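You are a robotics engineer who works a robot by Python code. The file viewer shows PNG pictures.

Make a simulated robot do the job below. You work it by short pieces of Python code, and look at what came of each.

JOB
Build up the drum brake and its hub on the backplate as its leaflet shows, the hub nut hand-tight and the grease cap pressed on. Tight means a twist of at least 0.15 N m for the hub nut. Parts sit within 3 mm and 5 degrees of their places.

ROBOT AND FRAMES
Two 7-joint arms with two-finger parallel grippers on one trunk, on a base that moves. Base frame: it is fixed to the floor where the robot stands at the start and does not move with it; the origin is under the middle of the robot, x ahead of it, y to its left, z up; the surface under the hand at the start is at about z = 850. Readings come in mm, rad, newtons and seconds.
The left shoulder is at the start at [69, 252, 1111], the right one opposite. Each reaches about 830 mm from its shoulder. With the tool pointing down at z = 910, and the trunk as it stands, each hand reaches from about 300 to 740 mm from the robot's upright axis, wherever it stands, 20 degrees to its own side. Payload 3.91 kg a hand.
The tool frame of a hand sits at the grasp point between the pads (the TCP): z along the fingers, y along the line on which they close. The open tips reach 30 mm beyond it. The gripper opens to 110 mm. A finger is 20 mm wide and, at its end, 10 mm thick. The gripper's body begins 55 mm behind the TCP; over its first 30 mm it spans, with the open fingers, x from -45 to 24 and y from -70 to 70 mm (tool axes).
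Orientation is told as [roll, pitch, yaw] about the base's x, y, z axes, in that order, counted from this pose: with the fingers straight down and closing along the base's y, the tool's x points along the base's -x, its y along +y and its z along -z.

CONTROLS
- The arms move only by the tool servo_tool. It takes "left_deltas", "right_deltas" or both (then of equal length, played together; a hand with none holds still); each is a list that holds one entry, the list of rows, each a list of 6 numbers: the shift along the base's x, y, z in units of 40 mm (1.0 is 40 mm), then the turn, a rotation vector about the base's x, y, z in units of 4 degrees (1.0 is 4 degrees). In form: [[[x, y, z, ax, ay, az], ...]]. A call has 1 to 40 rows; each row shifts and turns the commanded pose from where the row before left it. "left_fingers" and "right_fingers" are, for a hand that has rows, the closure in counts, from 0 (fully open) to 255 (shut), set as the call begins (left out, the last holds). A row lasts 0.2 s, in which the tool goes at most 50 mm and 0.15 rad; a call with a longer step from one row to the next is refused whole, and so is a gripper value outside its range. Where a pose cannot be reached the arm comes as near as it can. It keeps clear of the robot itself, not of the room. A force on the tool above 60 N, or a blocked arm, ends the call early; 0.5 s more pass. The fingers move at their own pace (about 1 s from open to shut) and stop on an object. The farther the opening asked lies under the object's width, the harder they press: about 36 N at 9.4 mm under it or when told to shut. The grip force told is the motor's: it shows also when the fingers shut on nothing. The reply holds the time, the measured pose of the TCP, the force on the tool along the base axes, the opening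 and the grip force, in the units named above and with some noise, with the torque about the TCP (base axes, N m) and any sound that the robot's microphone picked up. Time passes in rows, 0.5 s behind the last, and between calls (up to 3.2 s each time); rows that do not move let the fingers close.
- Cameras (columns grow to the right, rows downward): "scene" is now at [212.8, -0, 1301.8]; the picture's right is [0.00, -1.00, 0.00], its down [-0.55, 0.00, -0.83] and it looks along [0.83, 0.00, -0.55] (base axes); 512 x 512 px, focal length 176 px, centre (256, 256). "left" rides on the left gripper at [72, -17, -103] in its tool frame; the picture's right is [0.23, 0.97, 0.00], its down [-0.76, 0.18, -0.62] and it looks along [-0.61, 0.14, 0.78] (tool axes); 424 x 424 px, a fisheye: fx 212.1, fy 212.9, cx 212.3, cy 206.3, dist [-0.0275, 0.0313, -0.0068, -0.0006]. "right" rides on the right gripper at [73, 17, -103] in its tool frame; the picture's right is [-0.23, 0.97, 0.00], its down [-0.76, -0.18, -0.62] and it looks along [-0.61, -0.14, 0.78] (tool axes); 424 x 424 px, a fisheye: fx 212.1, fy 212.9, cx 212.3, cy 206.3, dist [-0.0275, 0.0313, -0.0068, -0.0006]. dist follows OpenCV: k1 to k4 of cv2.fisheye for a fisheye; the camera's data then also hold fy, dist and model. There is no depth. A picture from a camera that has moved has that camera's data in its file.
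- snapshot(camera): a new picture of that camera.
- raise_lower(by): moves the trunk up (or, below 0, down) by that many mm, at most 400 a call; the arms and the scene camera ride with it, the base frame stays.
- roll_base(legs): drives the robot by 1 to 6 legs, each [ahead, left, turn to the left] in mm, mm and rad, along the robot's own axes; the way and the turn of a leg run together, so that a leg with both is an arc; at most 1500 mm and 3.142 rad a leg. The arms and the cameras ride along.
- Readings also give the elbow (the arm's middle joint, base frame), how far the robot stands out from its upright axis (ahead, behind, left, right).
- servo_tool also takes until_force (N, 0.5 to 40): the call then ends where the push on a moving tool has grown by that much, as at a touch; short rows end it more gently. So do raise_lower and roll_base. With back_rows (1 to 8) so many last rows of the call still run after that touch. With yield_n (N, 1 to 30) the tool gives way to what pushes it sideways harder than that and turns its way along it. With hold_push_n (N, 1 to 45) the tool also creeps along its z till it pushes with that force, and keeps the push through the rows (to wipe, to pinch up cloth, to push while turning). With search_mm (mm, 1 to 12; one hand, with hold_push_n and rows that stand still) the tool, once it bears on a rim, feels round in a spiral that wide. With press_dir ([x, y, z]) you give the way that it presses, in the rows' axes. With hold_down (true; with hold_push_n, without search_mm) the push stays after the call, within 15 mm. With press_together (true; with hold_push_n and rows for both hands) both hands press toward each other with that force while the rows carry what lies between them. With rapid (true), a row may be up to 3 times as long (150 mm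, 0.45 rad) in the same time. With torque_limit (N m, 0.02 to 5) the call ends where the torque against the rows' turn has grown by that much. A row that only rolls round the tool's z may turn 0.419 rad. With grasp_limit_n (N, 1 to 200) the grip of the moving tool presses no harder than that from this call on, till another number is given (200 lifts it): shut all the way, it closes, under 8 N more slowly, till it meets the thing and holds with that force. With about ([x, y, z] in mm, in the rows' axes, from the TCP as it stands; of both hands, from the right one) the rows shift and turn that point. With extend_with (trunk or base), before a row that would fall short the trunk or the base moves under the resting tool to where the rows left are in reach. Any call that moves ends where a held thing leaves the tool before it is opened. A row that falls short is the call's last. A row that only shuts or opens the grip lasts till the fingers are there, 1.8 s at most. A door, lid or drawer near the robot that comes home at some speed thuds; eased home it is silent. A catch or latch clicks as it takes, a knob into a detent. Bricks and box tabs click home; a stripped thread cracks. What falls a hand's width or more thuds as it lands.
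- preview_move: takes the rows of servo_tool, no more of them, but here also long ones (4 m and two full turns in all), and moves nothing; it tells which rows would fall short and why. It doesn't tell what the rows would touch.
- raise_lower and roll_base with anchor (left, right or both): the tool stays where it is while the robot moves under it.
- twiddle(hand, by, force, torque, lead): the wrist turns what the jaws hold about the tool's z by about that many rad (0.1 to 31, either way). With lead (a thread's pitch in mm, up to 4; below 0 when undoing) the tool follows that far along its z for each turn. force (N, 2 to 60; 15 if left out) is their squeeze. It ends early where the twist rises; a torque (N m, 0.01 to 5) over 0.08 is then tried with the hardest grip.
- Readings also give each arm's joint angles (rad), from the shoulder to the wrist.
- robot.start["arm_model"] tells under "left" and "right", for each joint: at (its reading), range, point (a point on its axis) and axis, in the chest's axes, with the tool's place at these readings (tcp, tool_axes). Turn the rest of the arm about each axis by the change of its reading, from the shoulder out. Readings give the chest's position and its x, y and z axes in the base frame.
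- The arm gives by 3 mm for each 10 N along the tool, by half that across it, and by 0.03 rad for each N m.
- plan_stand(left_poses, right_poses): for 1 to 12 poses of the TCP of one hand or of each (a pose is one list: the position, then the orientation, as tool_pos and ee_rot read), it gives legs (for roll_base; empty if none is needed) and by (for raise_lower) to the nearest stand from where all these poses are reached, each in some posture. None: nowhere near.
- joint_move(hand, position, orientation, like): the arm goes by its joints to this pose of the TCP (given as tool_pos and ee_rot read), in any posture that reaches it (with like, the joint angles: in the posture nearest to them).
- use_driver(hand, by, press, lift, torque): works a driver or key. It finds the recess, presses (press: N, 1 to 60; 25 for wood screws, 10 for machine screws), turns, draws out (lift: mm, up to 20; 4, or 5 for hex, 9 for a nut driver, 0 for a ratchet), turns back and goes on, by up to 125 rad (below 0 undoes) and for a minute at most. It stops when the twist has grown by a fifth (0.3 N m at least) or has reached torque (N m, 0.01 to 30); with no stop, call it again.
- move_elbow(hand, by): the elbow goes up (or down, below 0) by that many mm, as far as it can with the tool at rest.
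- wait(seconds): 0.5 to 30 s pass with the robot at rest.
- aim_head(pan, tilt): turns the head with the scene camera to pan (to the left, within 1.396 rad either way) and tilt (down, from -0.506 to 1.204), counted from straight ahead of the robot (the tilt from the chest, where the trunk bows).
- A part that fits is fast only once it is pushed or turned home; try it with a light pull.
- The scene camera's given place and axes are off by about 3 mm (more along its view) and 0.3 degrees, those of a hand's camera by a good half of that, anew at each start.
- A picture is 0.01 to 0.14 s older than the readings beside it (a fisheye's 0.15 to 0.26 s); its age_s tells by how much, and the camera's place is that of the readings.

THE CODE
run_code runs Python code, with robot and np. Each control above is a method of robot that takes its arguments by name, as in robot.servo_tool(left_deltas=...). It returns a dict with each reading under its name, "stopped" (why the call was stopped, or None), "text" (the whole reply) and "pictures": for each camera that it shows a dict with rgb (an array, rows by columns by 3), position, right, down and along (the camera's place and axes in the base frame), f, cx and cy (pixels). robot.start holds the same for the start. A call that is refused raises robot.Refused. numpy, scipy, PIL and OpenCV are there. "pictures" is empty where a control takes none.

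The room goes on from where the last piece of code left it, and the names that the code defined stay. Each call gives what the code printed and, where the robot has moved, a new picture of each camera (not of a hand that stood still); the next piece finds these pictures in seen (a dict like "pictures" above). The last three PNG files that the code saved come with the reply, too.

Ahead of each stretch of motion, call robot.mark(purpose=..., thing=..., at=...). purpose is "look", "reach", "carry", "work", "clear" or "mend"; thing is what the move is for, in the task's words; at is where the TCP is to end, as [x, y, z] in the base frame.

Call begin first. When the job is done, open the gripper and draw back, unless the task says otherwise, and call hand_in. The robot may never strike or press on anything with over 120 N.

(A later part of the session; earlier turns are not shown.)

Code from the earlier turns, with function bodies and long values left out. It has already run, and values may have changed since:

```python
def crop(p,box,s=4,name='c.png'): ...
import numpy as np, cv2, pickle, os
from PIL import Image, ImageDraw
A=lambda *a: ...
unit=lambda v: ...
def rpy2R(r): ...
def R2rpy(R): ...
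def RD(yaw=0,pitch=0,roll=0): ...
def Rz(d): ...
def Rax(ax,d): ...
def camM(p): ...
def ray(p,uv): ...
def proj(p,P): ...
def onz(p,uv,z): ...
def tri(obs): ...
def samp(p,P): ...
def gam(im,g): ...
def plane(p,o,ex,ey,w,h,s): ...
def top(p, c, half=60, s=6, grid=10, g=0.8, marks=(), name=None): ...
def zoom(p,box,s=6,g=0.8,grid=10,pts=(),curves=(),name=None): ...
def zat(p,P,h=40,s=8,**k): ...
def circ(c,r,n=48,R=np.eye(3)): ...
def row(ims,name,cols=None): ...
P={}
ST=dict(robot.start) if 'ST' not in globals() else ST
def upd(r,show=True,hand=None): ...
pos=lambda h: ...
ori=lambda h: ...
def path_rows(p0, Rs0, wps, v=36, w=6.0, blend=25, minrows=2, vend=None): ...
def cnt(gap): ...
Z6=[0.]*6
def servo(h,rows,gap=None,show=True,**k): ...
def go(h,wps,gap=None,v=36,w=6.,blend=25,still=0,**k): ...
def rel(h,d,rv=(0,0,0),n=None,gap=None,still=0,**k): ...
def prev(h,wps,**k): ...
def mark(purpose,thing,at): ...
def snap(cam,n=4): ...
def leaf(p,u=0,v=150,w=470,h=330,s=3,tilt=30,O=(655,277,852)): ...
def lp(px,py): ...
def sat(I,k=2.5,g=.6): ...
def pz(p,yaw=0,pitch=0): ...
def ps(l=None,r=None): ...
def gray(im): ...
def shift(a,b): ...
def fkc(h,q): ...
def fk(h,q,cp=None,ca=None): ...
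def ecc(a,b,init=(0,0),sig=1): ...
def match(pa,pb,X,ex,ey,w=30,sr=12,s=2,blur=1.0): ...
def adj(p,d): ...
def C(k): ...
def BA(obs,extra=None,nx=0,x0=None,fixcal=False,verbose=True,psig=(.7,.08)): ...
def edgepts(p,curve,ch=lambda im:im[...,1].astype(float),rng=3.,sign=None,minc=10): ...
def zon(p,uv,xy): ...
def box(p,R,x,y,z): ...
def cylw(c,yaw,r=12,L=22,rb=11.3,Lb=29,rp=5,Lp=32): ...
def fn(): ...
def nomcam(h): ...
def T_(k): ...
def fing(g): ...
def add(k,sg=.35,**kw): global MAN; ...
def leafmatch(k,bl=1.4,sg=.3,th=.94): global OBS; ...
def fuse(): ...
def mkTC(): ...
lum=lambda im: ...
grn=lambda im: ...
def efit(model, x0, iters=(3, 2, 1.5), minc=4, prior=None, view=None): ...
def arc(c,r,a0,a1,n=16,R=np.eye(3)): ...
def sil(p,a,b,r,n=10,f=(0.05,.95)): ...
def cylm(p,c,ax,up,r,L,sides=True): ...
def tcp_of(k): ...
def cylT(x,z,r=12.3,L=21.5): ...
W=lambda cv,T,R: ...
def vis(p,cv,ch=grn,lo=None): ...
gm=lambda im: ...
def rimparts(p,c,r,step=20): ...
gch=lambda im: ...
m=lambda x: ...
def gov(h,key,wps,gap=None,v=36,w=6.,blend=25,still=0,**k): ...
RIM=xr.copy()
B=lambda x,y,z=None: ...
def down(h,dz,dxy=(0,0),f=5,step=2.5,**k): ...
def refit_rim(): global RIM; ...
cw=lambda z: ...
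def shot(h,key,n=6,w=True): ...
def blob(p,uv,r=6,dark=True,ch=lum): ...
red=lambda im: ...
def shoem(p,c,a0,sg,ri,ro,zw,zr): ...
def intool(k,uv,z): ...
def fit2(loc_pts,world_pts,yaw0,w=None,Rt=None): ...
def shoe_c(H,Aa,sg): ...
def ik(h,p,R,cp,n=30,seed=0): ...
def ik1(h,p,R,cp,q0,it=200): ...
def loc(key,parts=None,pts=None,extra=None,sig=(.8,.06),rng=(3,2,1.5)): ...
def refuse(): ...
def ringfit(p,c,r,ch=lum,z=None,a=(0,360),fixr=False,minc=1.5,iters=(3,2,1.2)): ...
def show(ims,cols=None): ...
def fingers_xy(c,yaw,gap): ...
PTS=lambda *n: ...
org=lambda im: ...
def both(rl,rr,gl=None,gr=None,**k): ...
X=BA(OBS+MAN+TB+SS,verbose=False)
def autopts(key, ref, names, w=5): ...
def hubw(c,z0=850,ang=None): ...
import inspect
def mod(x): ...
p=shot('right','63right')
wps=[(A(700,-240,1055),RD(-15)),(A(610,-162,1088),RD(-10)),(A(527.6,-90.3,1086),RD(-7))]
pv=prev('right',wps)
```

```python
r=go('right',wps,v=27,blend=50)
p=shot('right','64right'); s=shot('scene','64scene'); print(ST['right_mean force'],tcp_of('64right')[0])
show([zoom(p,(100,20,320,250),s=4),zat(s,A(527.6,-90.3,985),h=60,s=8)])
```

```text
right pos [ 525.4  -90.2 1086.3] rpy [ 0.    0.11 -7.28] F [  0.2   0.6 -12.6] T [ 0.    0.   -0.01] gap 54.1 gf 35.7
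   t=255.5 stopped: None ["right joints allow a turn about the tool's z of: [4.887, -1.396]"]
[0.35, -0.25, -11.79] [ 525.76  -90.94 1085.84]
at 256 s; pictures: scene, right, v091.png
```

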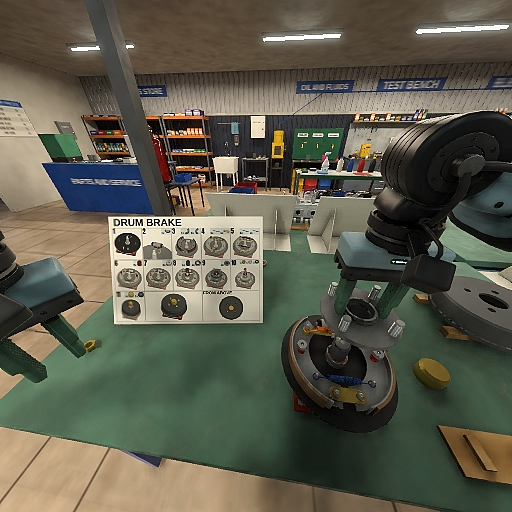

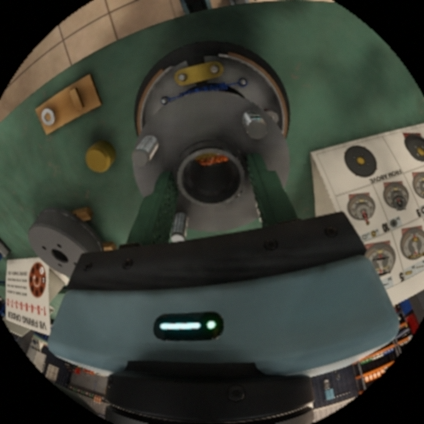

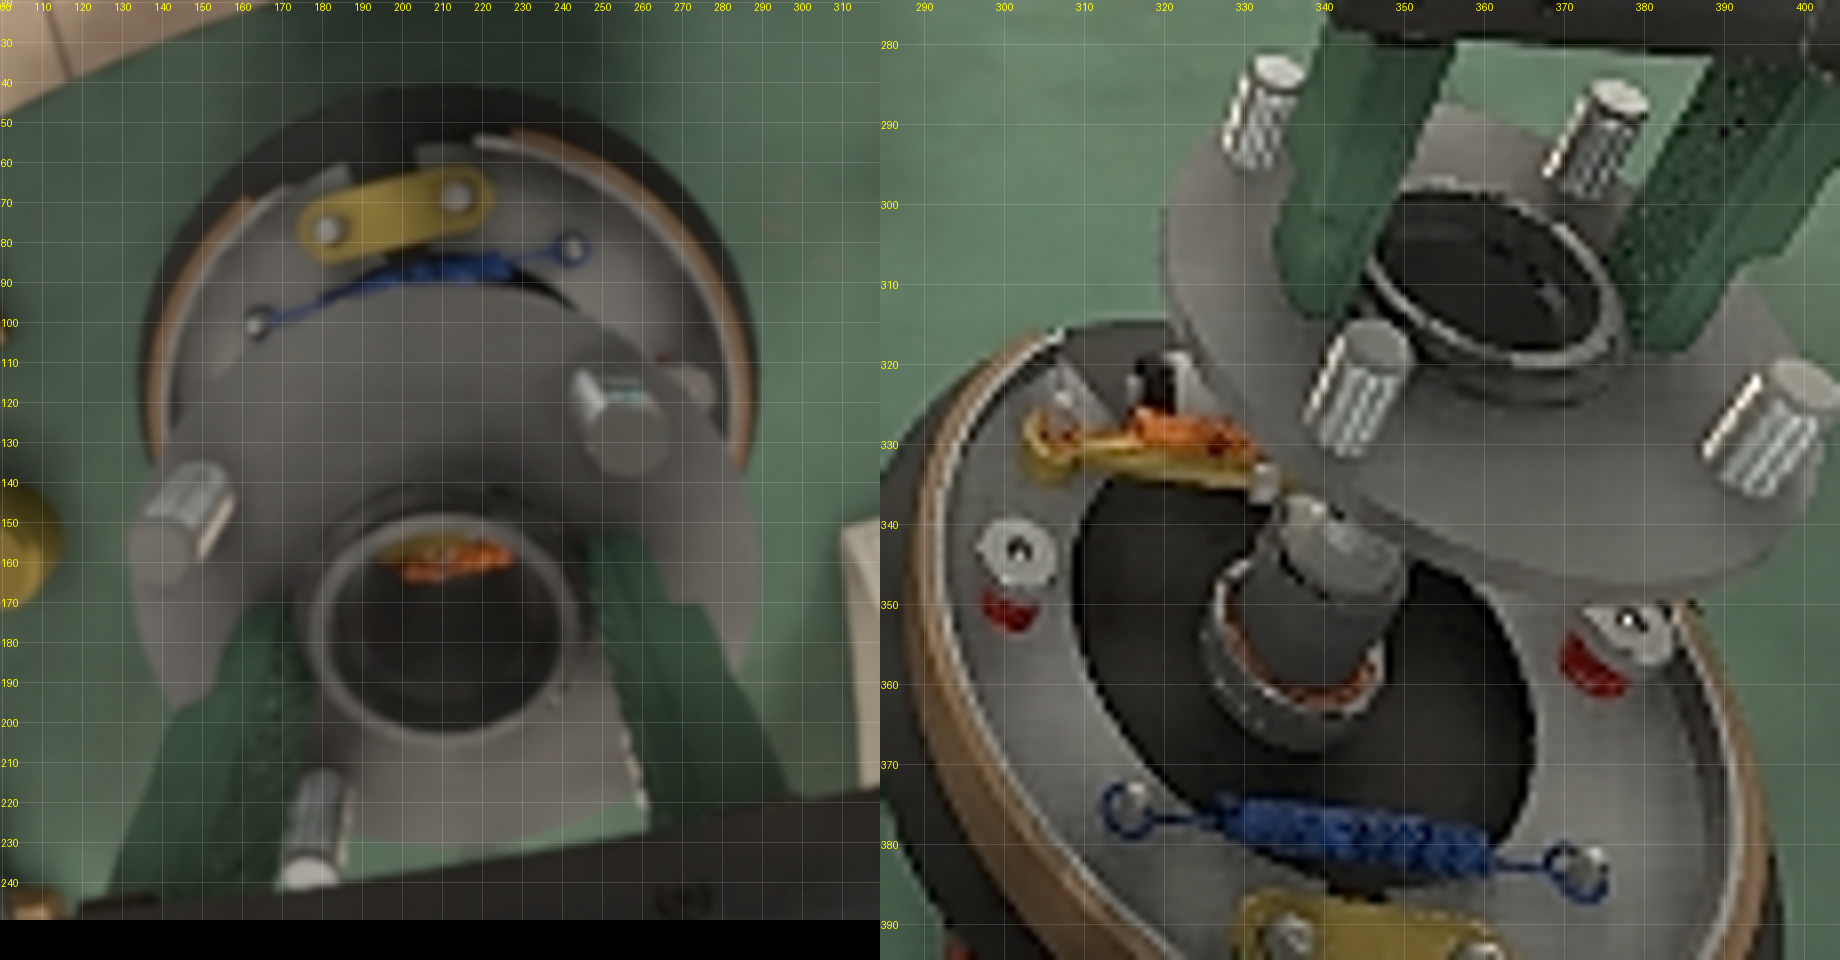

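```python
for n in ['ancL','ancR','Lpeg2','Rpeg2','LpegT','RpegT','sp']: print(n,X[n],proj(C('64right'),X[n][None])[0])
pts=autopts('64right','57right',['ancL','ancR','Lpeg2','Rpeg2']); print(pts)
print(RIM)
```

```text
ancL [459.19 -61.56 929.1 ] [214.62  68.25]
ancR [ 454.41 -101.12  928.92] [181.8   76.49]
Lpeg2 [485.46 -34.39 931.  ] [243.88  81.36]
Rpeg2 [ 473.08 -133.11  930.54] [163.67 100.28]
LpegT [577.67 -38.14 946.46] [263.69 152.54]
RpegT [ 562.72 -152.12  946.74] [177.4  169.73]
sp [527.71 -90.28 993.36] [212.   143.94]
{'ancL': array([213.27,  68.21]), 'ancR': array([180.85,  76.5 ]), 'Lpeg2': array([243.09,  81.81]), 'Rpeg2': array([162.39, 101.12])}
[527.66 -90.11 898.73 113.88]
at 256 s; pictures: none, as the robot has not moved
```

```python
T,R=loc('64right',[150,170,190],pts,sig=(1.2,.06))
from scipy.spatial.transform import Rotation as Rot
def ringT(c,r,a0,a1,n,Rm=np.eye(3)):
    a=np.radians(np.linspace(a0,a1,n)); return A(c)+ (np.c_[r*np.cos(a),r*np.sin(a),0*a])@Rm.T
for key in ['62right','63right','64right']:
    t=T_(key)
    def mod(x):
        cx,cy,zf,ax,ay,zs,ri=x; Rm=Rot.from_rotvec(np.radians([ax,ay,0])).as_matrix(); c=A(cx,cy,zf)
        o=[(t,ringT(c,60,70,100,12,Rm),gm,0),(t,ringT(c,60,-100,-65,12,Rm),gm,0),(t,ringT(c,60,165,200,12,Rm),gm,0),(t,ringT(c+Rm@A(0,0,-zs),ri,0,360,40,Rm),lum,0)]
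        if key!='64right': o.append((t,ringT(c,60,-35,20,12,Rm),gm,0))
        return o
    x=efit(mod,[0,0,30.3,0,0,9.5,20.5],minc=1.0,prior=[5,5,2,.05,.05,2,2])
t=T_('63right'); 
def mod2(y): return [(t,ringT(A(x[0],x[1],81.7)+A(y[0],y[1],0),20.5,135,215,20),gm,0)]
y=efit(mod2,[0,0])
show([zoom(t,(120,75,300,250),s=7,curves=[m[1] for m in mod(x)+mod2(y)])])
```

```text
64right d [ 1.13 -0.04 -1.57  0.02 -0.    0.01] parts [150, 170, 190] pt res [ 0.35  0.9   0.16  0.87 -0.34  0.29  0.66 -0.08] rms 0.85
   tcp [ 525.17  -89.52 1087.01] rpy [-0.01  0.13 -7.2 ] reading [ 525.5  -90.3 1086.4]
fit [-0.31  0.23 30.49 -0.02 -0.03  9.77 20.53] rms 0.28 n [12, 12, 12, 40, 12]
fit [-0.42  0.19 30.49 -0.04 -0.06  9.3  20.72] rms 0.27 n [12, 12, 12, 39, 12]
fit [-0.56  0.18 30.38 -0.01 -0.    9.   20.69] rms 0.29 n [10, 11, 12, 40]
fit [-0.73  0.01] rms 0.06 n [4]
at 256 s; pictures: v092.png
```

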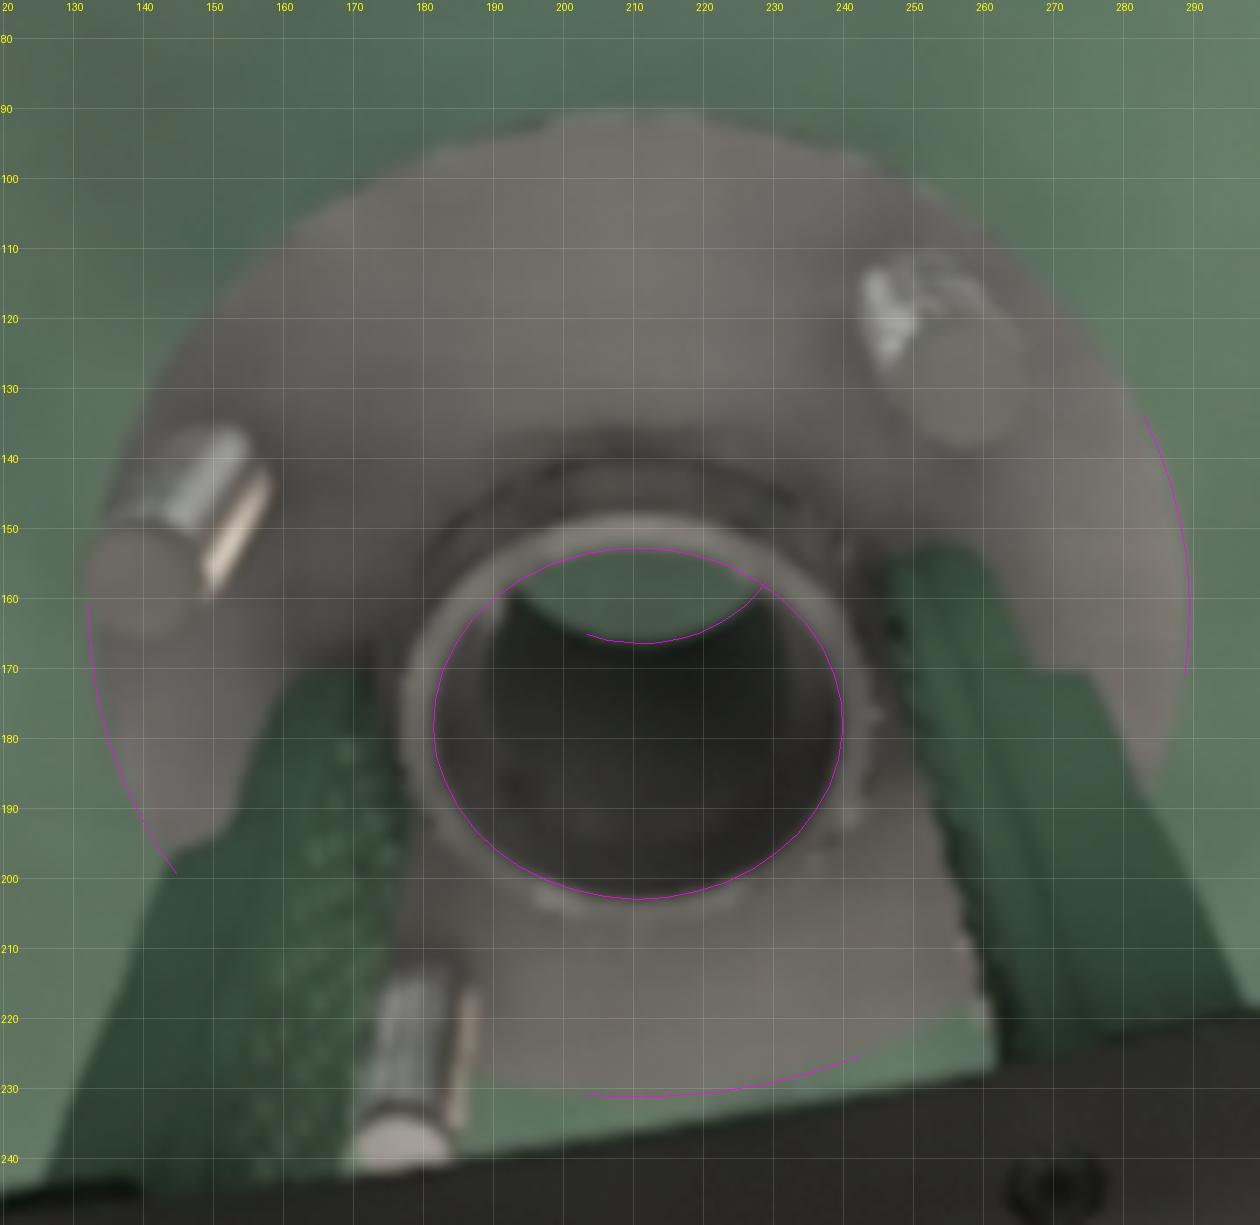

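```python
r=gov('right','64right',[(A(527.3,-90.4,1070),RD(-7)),(A(527.3,-90.4,1044),RD(-7))],v=14,blend=10)
p=shot('right','65right'); print(ST['right_mean force'])
pts=autopts('65right','57right',['ancL','ancR','Lpeg2','Rpeg2']); print(pts)
show([zoom(p,(100,20,320,250),s=6,pts=[X[n] for n in ['ancL','ancR','Lpeg2','Rpeg2']])])
```

```text
right pos [ 528.5  -90.5 1042.7] rpy [ 0.    0.29 -6.76] F [  0.   -0.3 -11.9] T [0.   0.03 0.01] gap 54.1 gf 36.3
   t=257.9 stopped: None ["right joints allow a turn about the tool's z of: [4.887, -1.396]"]
[0.0, -0.11, -11.65]
{'ancL': array([215.3,  67. ]), 'ancR': array([175.8 ,  76.84]), 'Lpeg2': array([249.82,  83.32]), 'Rpeg2': array([154.49, 105.46])}
at 258 s; pictures: scene, right, v093.png
```

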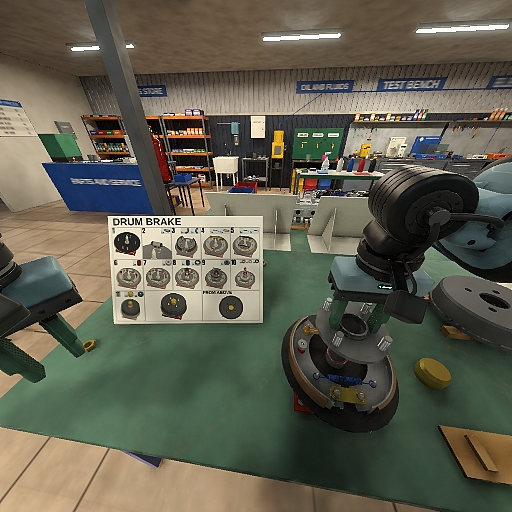

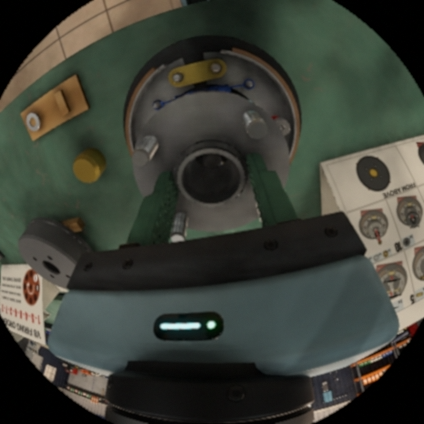

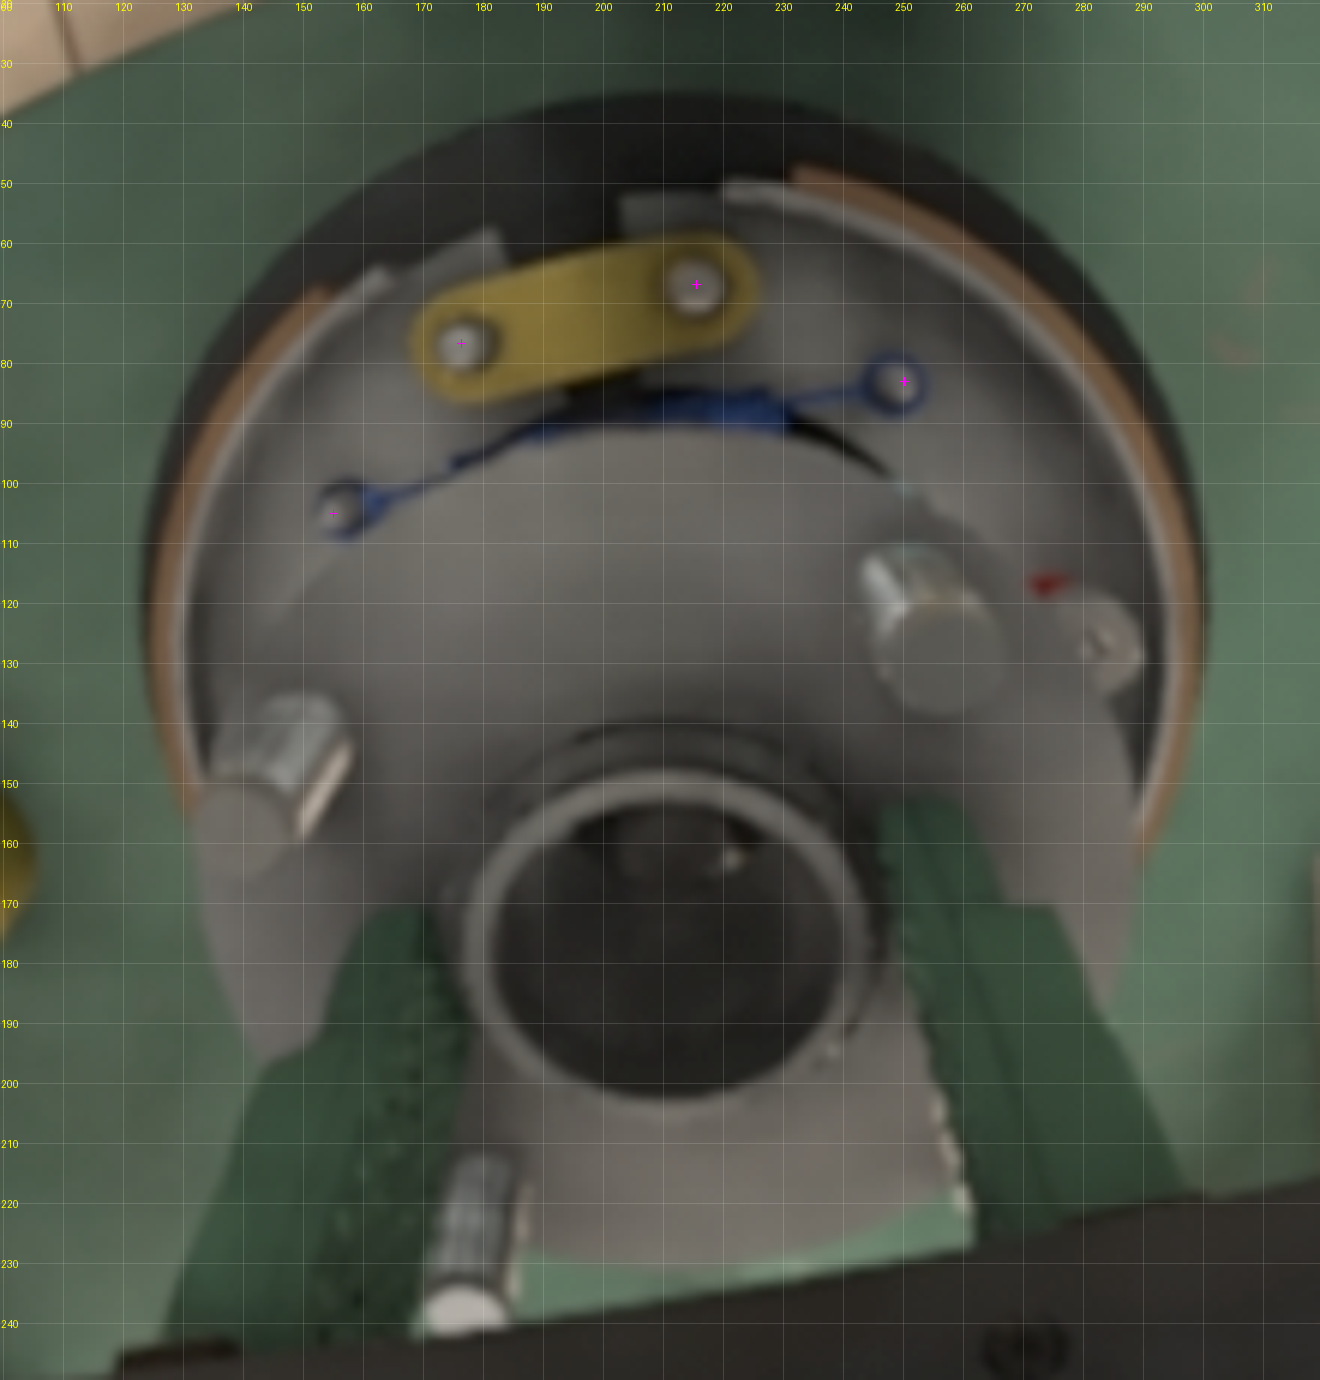

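```python
T,R=loc('65right',[130,150,170,190,210],pts,sig=(1.2,.06))
for d in (30,82): print(T+R@A(-0.5,0.2,d))
```

```text
65right d [ 0.36  0.48 -1.88  0.02 -0.    0.  ] parts [130, 150, 170, 190, 210] pt res [-0.1   0.81  0.56  0.61 -0.23  0.45  0.77  0.05] rms 0.70
   tcp [ 527.38  -90.96 1044.55] rpy [ 0.    0.28 -6.73] reading [ 528.3  -90.5 1043.1]
[ 527.76  -90.8  1014.55]
[527.51 -90.77 962.55]
at 258 s; pictures: none, as the robot has not moved
```

```python
r=down('right',60,dxy=(0.0,0.45),f=7,step=4)
print(r['text'][:200]); 
p=shot('right','66right'); print(ST['right_mean force'],ST['right_wrist_torque'],pos('right'))
show([zoom(p,(100,20,320,250),s=6)])
```

```text
right pos [528.5 -90.4 989.7] rpy [ 0.    0.29 -6.76] F [ -0.8  -0.2 -11.2] T [0.01 0.04 0.01] gap 54.1 gf 36.1
   t=262.1 stopped: stopped in row 15 (right hand): the force on the tool changed by as much as was asked; the commanded pose now lies on the row's line, as far along as the tool got ["right joints allow a turn about the tool's z of: [4.712, -1.396]", "stopped in row 15 (right hand): the force on the tool changed by as much as was asked; the commanded pose now lies on the row's line, as far along as the tool got"]
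clock: 262.1
left_tool_pos: [453.0, 336.0, 1075.6]
left_ee_rot: [0.0, 0.002, 0.873]
left_contact_force: [-0.2, 0.0, 0.0]
left_wrist_torque: [0.02, -0.03, -0.01]
left_finger_gap: 27.5
left_gripper_forc
[-0.58, -0.4, -11.7] [0.01, 0.02, 0.02] [528.6 -90.4 989.7]
at 263 s; pictures: scene, right, v094.png
```

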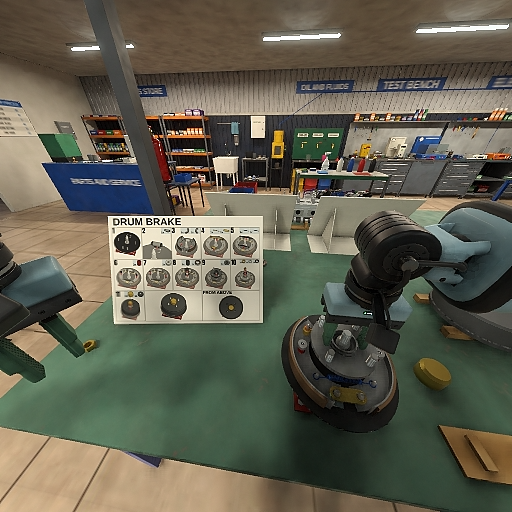

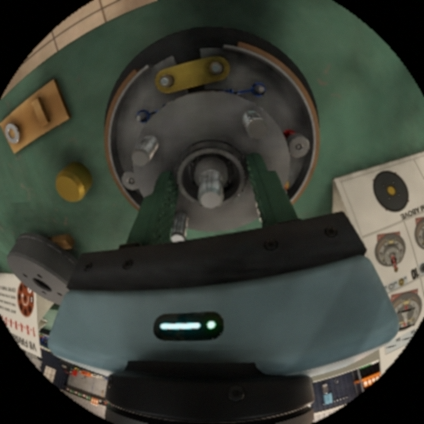

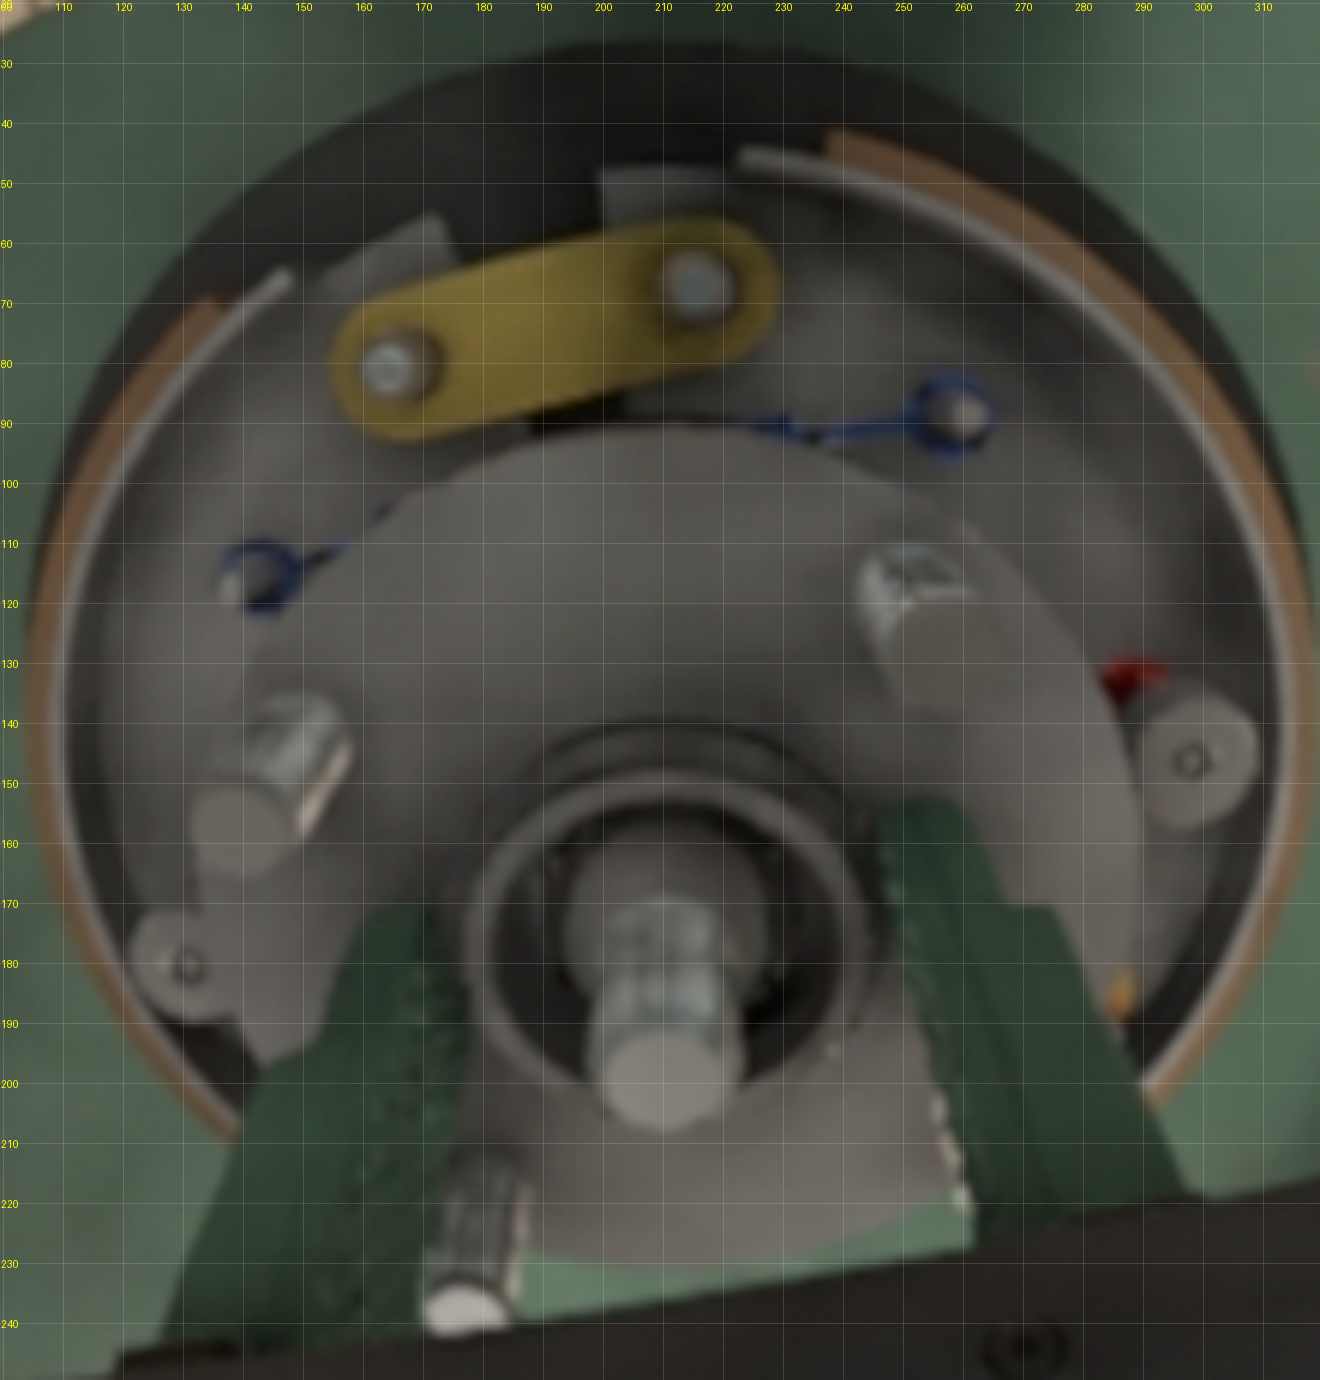

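```python
r=servo('right',[[0,0,-2/40,0,0,0],[0,0,-2/40,0,0,0],Z6])
print(ST['stands out'],ST['robot x, y, heading'],ST['trunk travel left (down, up)'],ST['chest position'])
print(robot.start['text'][:1500])
```

```text
right pos [528.1 -89.9 989.6] rpy [ 0.06 -0.06 -6.7 ] F [ 1.4  0.3 -0.8] T [-0.08  0.   -0.01] gap 54.1 gf 35.9
   t=263.2 stopped: None ["right joints allow a turn about the tool's z of: [4.712, -1.396]"]
[452.0, 302.0, 600.0, 530.0] [121.9, 79.2, 0.0] [-368.0, 147.0] [175.8, 80.6, 1112.5]
clock: 0.0
left_tool_pos: [350.3, 103.6, 1200.8]
left_ee_rot: [-0.002, 0.0, 0.0]
left_contact_force: [0.1, -0.1, 0.2]
left_wrist_torque: [-0.01, 0.02, 0.01]
left_finger_gap: 109.9
left_gripper_force: 0.1
left_joint angles: [2.477, 0.461, -1.108, 1.892, -0.97, 2.011, -1.484]
left_elbow: [350.6, 377.8, 1244.2]
right_tool_pos: [347.4, -256.4, 1211.7]
right_ee_rot: [0.0, -0.001, 0.0]
right_contact_force: [-0.6, -0.7, 1.0]
right_wrist_torque: [-0.03, 0.0, 0.01]
right_finger_gap: 110.2
right_gripper_force: 0.1
right_joint angles: [0.372, 2.386, 0.747, 1.976, -0.632, 1.621, -2.33]
right_elbow: [124.5, -465.2, 1361.5]
trunk travel left (down, up): [-375.0, 139.0]
robot x, y, heading: [0.7, -0.2, 0.001]
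stands out: [428.0, 300.0, 448.0, 545.0]
chest position: [51.7, -0.6, 1120.8]
chest axes: [[0.8749, 0.0, -0.4843], [0.0, 1.0, 0.0], [0.4843, 0.0, 0.8749]]
head pan, tilt: [0.0, 0.585]
at 263 s; pictures: scene
```

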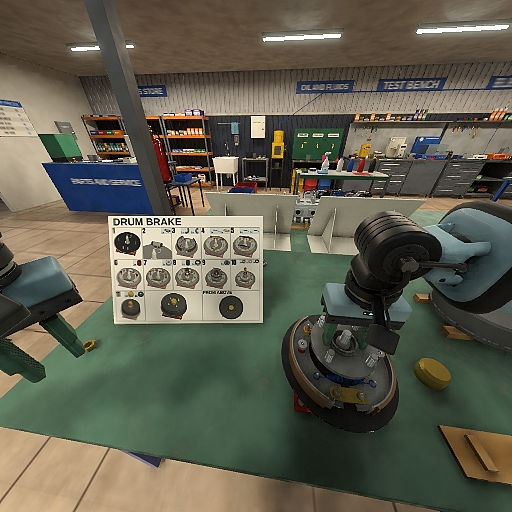

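```python
s=shot('scene','67scene',w=False)
for uv in [(0,425),(135,447),(250,472),(430,505)]: print('edge',onz(s,uv,850))
for uv in [(117,324),(262,324)]: print('leaf bottom',onz(s,uv,850))
print(s['position'])
print([ (k,P[k].get('tcp'),np.round(P[k]['position'])) for k in P if P[k]['cam']=='scene'])
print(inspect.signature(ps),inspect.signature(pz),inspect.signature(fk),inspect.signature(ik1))
print(robot.start['arm_model']['right'])
```

```text
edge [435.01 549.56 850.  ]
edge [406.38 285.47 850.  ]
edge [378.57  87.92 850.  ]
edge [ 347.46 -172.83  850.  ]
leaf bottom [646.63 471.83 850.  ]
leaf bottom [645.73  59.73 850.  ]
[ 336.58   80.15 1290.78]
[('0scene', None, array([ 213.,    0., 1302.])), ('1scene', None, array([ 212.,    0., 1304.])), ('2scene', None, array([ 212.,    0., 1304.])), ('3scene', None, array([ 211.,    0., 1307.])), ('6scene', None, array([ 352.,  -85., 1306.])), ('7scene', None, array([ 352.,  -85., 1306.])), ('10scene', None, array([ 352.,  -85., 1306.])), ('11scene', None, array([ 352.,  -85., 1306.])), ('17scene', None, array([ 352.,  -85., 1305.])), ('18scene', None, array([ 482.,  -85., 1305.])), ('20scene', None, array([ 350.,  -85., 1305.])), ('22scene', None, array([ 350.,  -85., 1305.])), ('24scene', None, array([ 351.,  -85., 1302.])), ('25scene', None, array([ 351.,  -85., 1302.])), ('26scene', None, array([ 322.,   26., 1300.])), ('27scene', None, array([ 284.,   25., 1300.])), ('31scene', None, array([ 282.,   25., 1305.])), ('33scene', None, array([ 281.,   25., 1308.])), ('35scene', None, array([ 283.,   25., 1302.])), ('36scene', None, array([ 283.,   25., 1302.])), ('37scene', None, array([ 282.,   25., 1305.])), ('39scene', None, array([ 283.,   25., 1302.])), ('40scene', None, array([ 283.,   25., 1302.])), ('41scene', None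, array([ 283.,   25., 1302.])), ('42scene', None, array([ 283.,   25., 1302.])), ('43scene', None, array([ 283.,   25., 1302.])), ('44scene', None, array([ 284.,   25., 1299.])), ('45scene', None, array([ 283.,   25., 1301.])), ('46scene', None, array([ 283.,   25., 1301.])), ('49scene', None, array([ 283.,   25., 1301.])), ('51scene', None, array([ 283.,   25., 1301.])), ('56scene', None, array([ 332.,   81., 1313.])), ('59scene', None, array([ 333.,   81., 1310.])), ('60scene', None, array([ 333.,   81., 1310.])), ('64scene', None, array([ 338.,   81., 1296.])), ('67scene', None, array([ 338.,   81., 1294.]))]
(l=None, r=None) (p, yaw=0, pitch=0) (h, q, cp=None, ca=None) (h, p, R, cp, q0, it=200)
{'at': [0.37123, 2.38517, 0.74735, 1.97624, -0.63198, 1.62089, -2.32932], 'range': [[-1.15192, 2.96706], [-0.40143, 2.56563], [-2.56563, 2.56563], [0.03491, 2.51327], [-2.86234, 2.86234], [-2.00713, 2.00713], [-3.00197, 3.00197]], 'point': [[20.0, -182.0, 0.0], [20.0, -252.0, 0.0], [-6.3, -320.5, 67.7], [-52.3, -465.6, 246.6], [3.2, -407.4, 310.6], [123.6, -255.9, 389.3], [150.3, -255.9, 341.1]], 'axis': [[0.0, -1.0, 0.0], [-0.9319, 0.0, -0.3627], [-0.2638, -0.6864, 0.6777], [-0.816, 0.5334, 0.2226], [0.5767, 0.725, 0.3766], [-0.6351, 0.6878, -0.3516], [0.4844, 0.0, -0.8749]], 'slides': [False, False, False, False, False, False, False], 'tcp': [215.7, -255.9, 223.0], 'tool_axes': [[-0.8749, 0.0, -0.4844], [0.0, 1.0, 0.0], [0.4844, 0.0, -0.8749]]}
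at 263 s; pictures: none, as the robot has not moved
```

```python
l=shot('left','67left',w=False)
def big(p,s=2,g=.6):
    a=(np.clip(p['rgb']/255.,0,1)**g*255).astype(np.uint8); return Image.fromarray(a).resize((a.shape[1]*s,a.shape[0]*s),Image.LANCZOS)
show([big(l),big(C('0scene'))])
show([zoom(C('67scene'),(60,400,512,512),s=4,g=.5,grid=20),zoom(C('0scene'),(0,380,480,512),s=4,g=.5,grid=20),zoom(C('26scene'),(0,380,480,512),s=4,g=.5,grid=20)],cols=1)
```

```text
at 263 s; pictures: v095.png, v096.png
```

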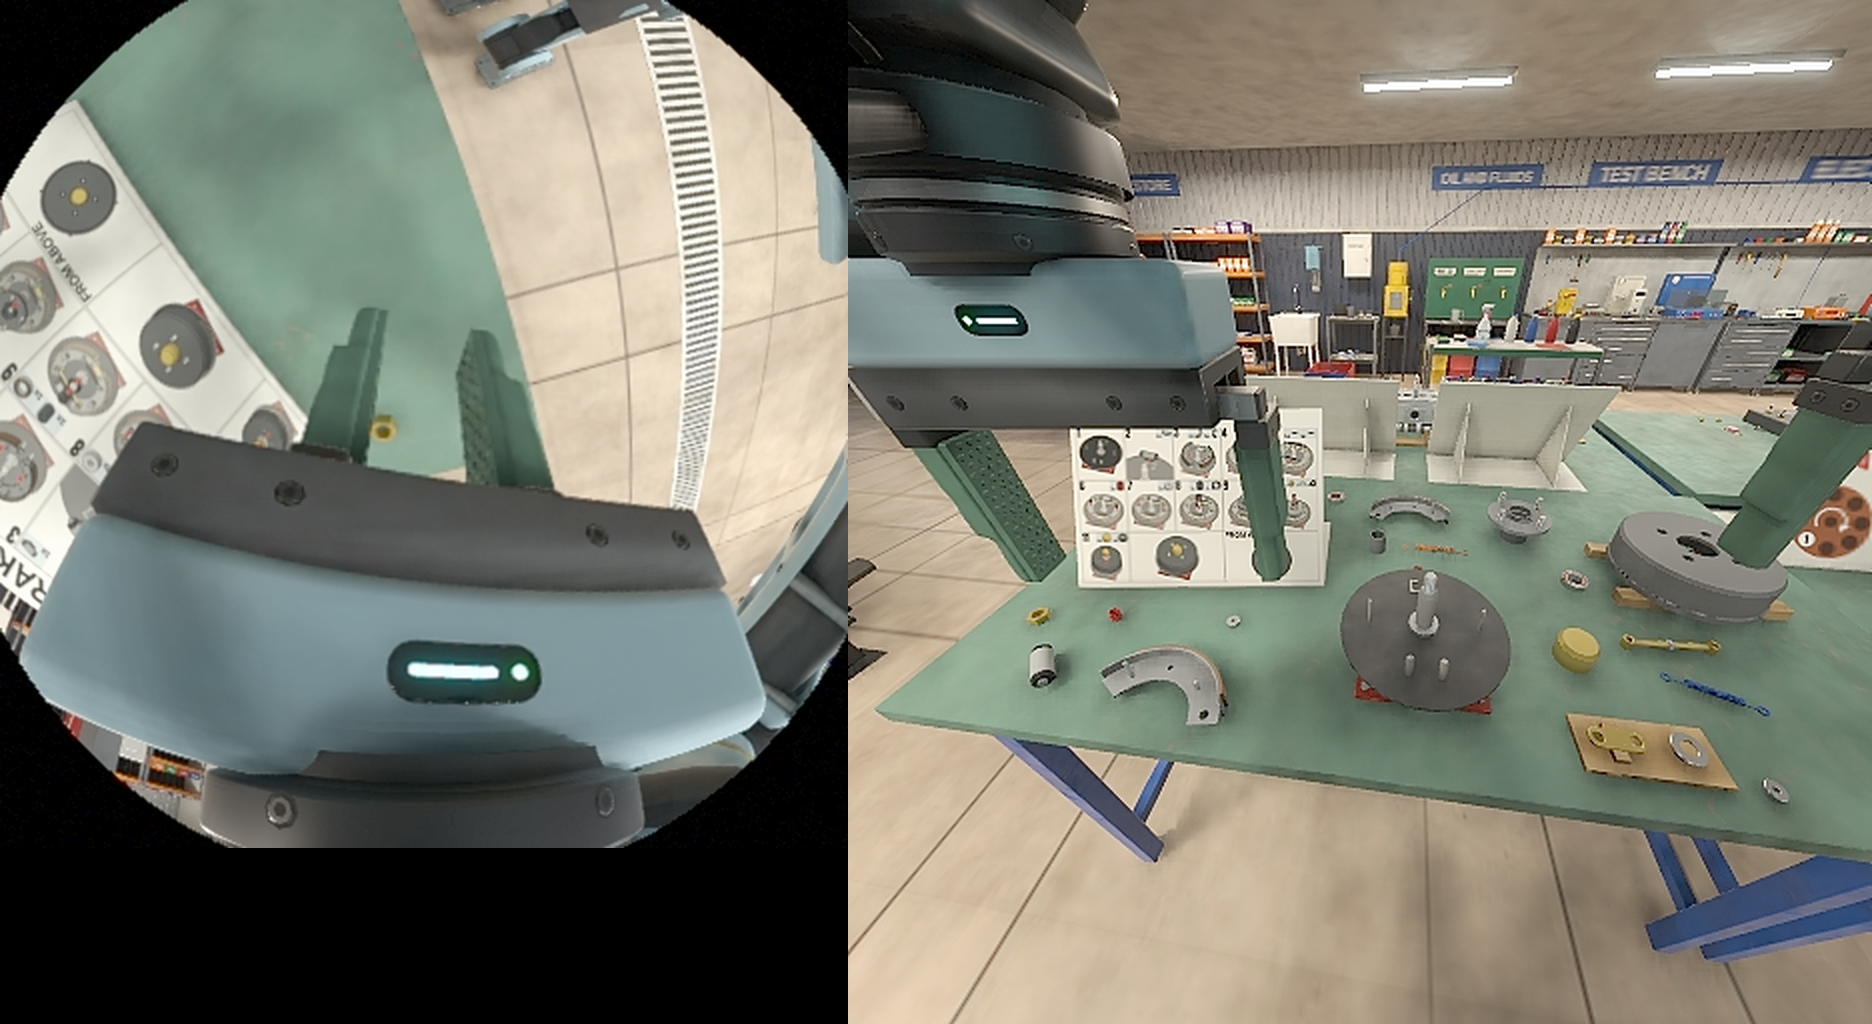

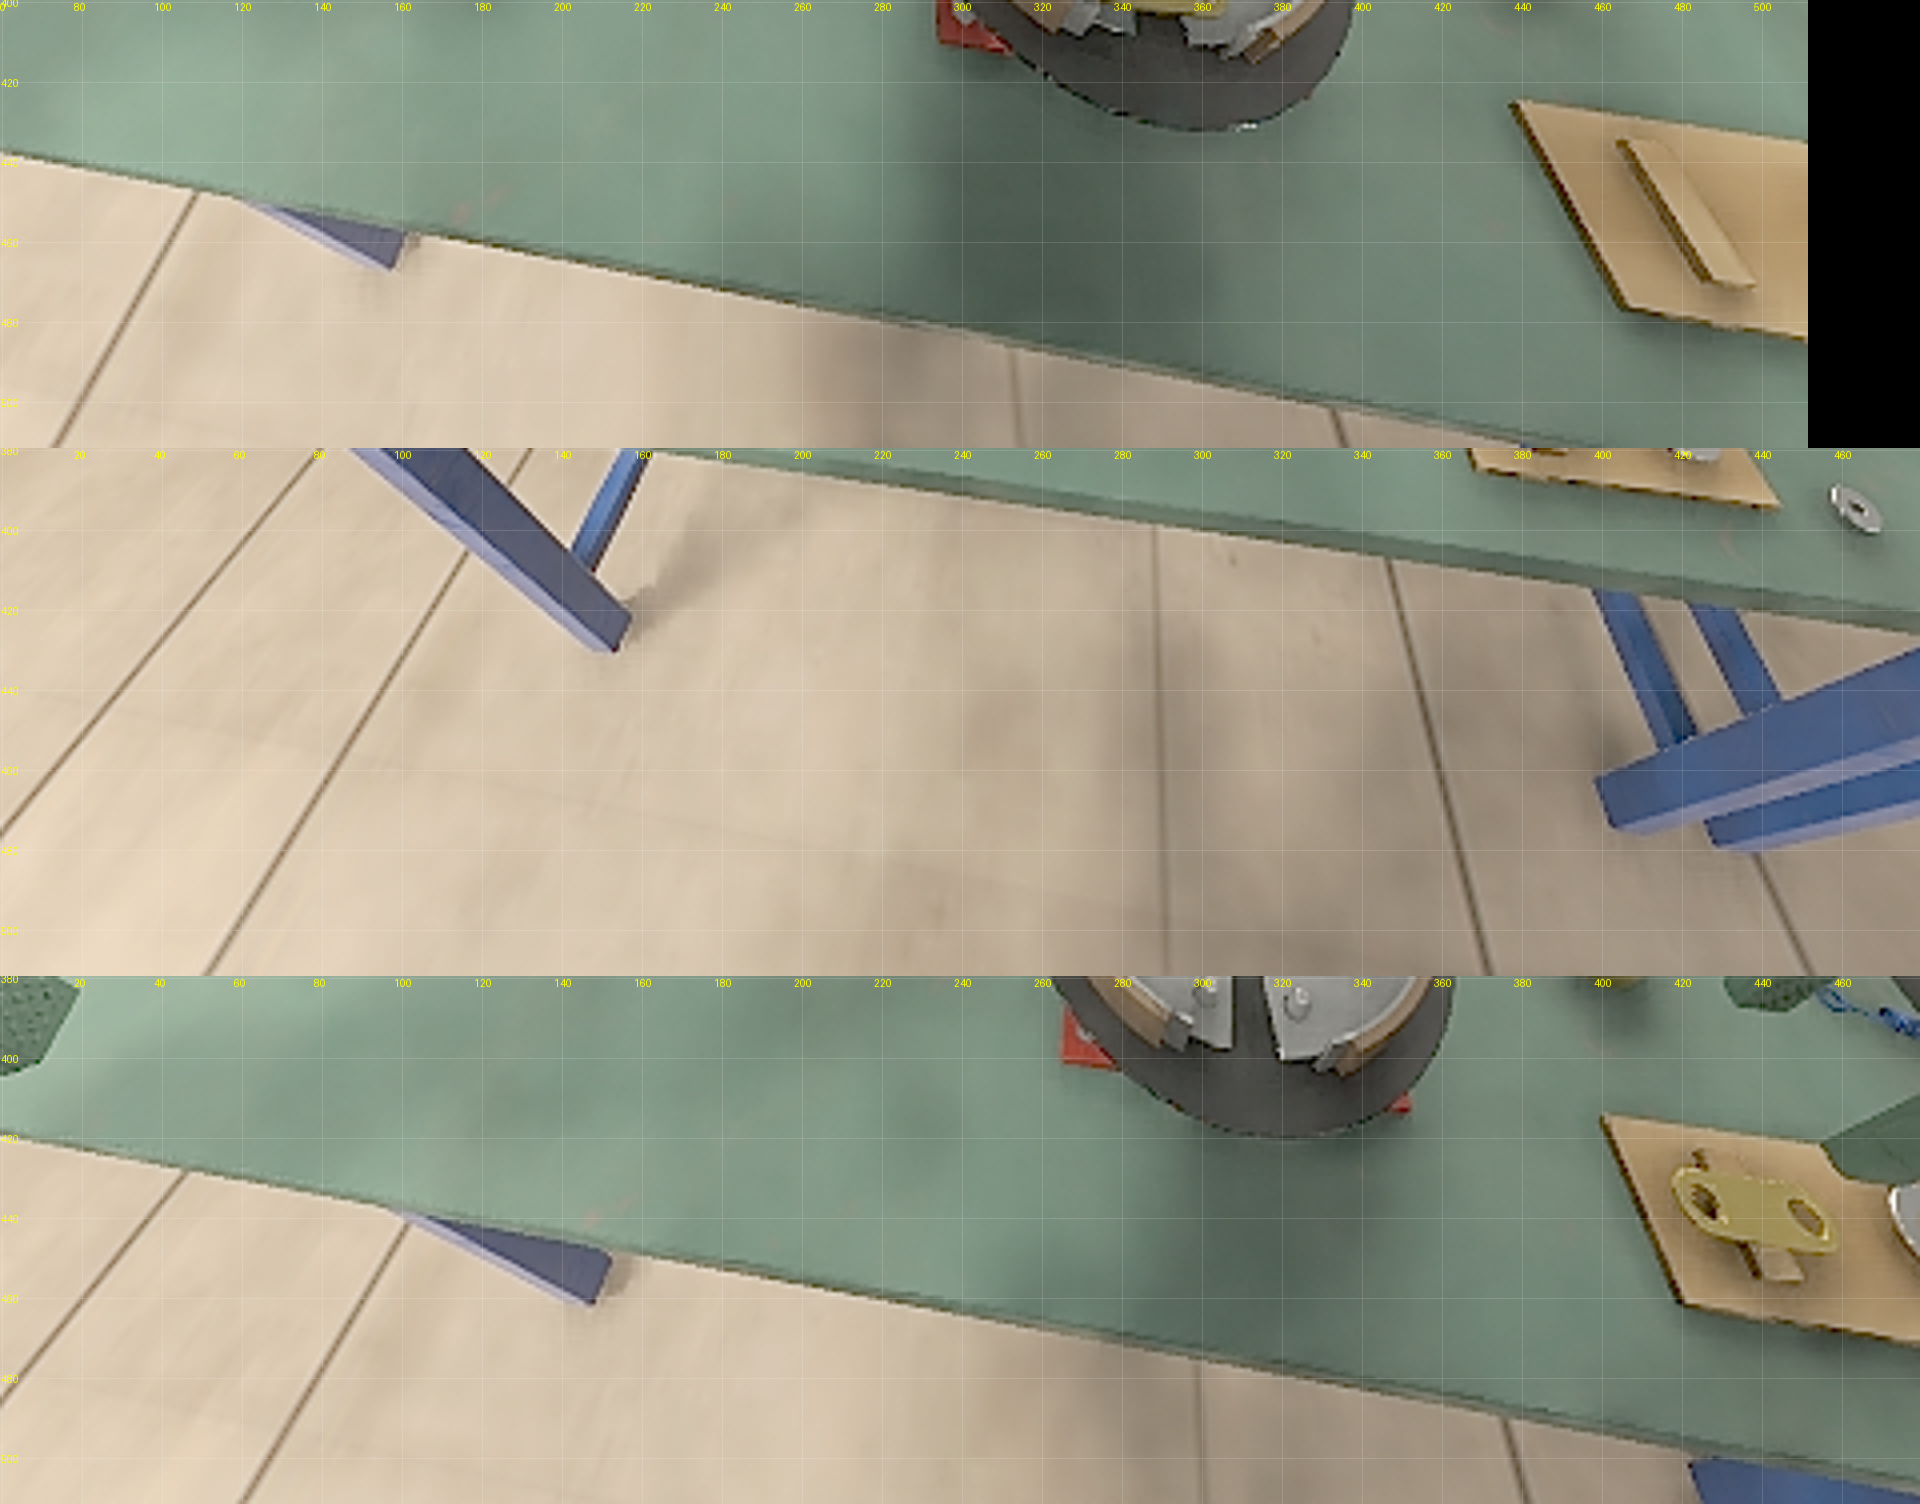

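```python
s0=C('0scene'); print('legs',onz(s0,(153,430),0),onz(s0,(402,475),0))
# leaflet corners
show([zoom(C('67scene'),(235,205,295,335),s=8),zoom(s0,(215,190,275,320),s=8),zoom(C('18scene'),(130,200,260,330),s=6)])
RB=RD(-100,18); print(RB)
prev('right',[(A(528,-90,1035),RD(-7)),(A(560,-130,1060),RD(-60,10)),(A(700,-60,1010),RB),(A(777,53,925),RB),(A(777,53,886),RB)])
```

```text
legs [479.48 543.25   0.  ] [ 324.04 -682.51    0.  ]
[[ 0.17  0.98  0.05]
 [ 0.94 -0.17  0.3 ]
 [ 0.31  0.   -0.95]]
every row is in reach
at 263 s; pictures: scene, v097.png
```

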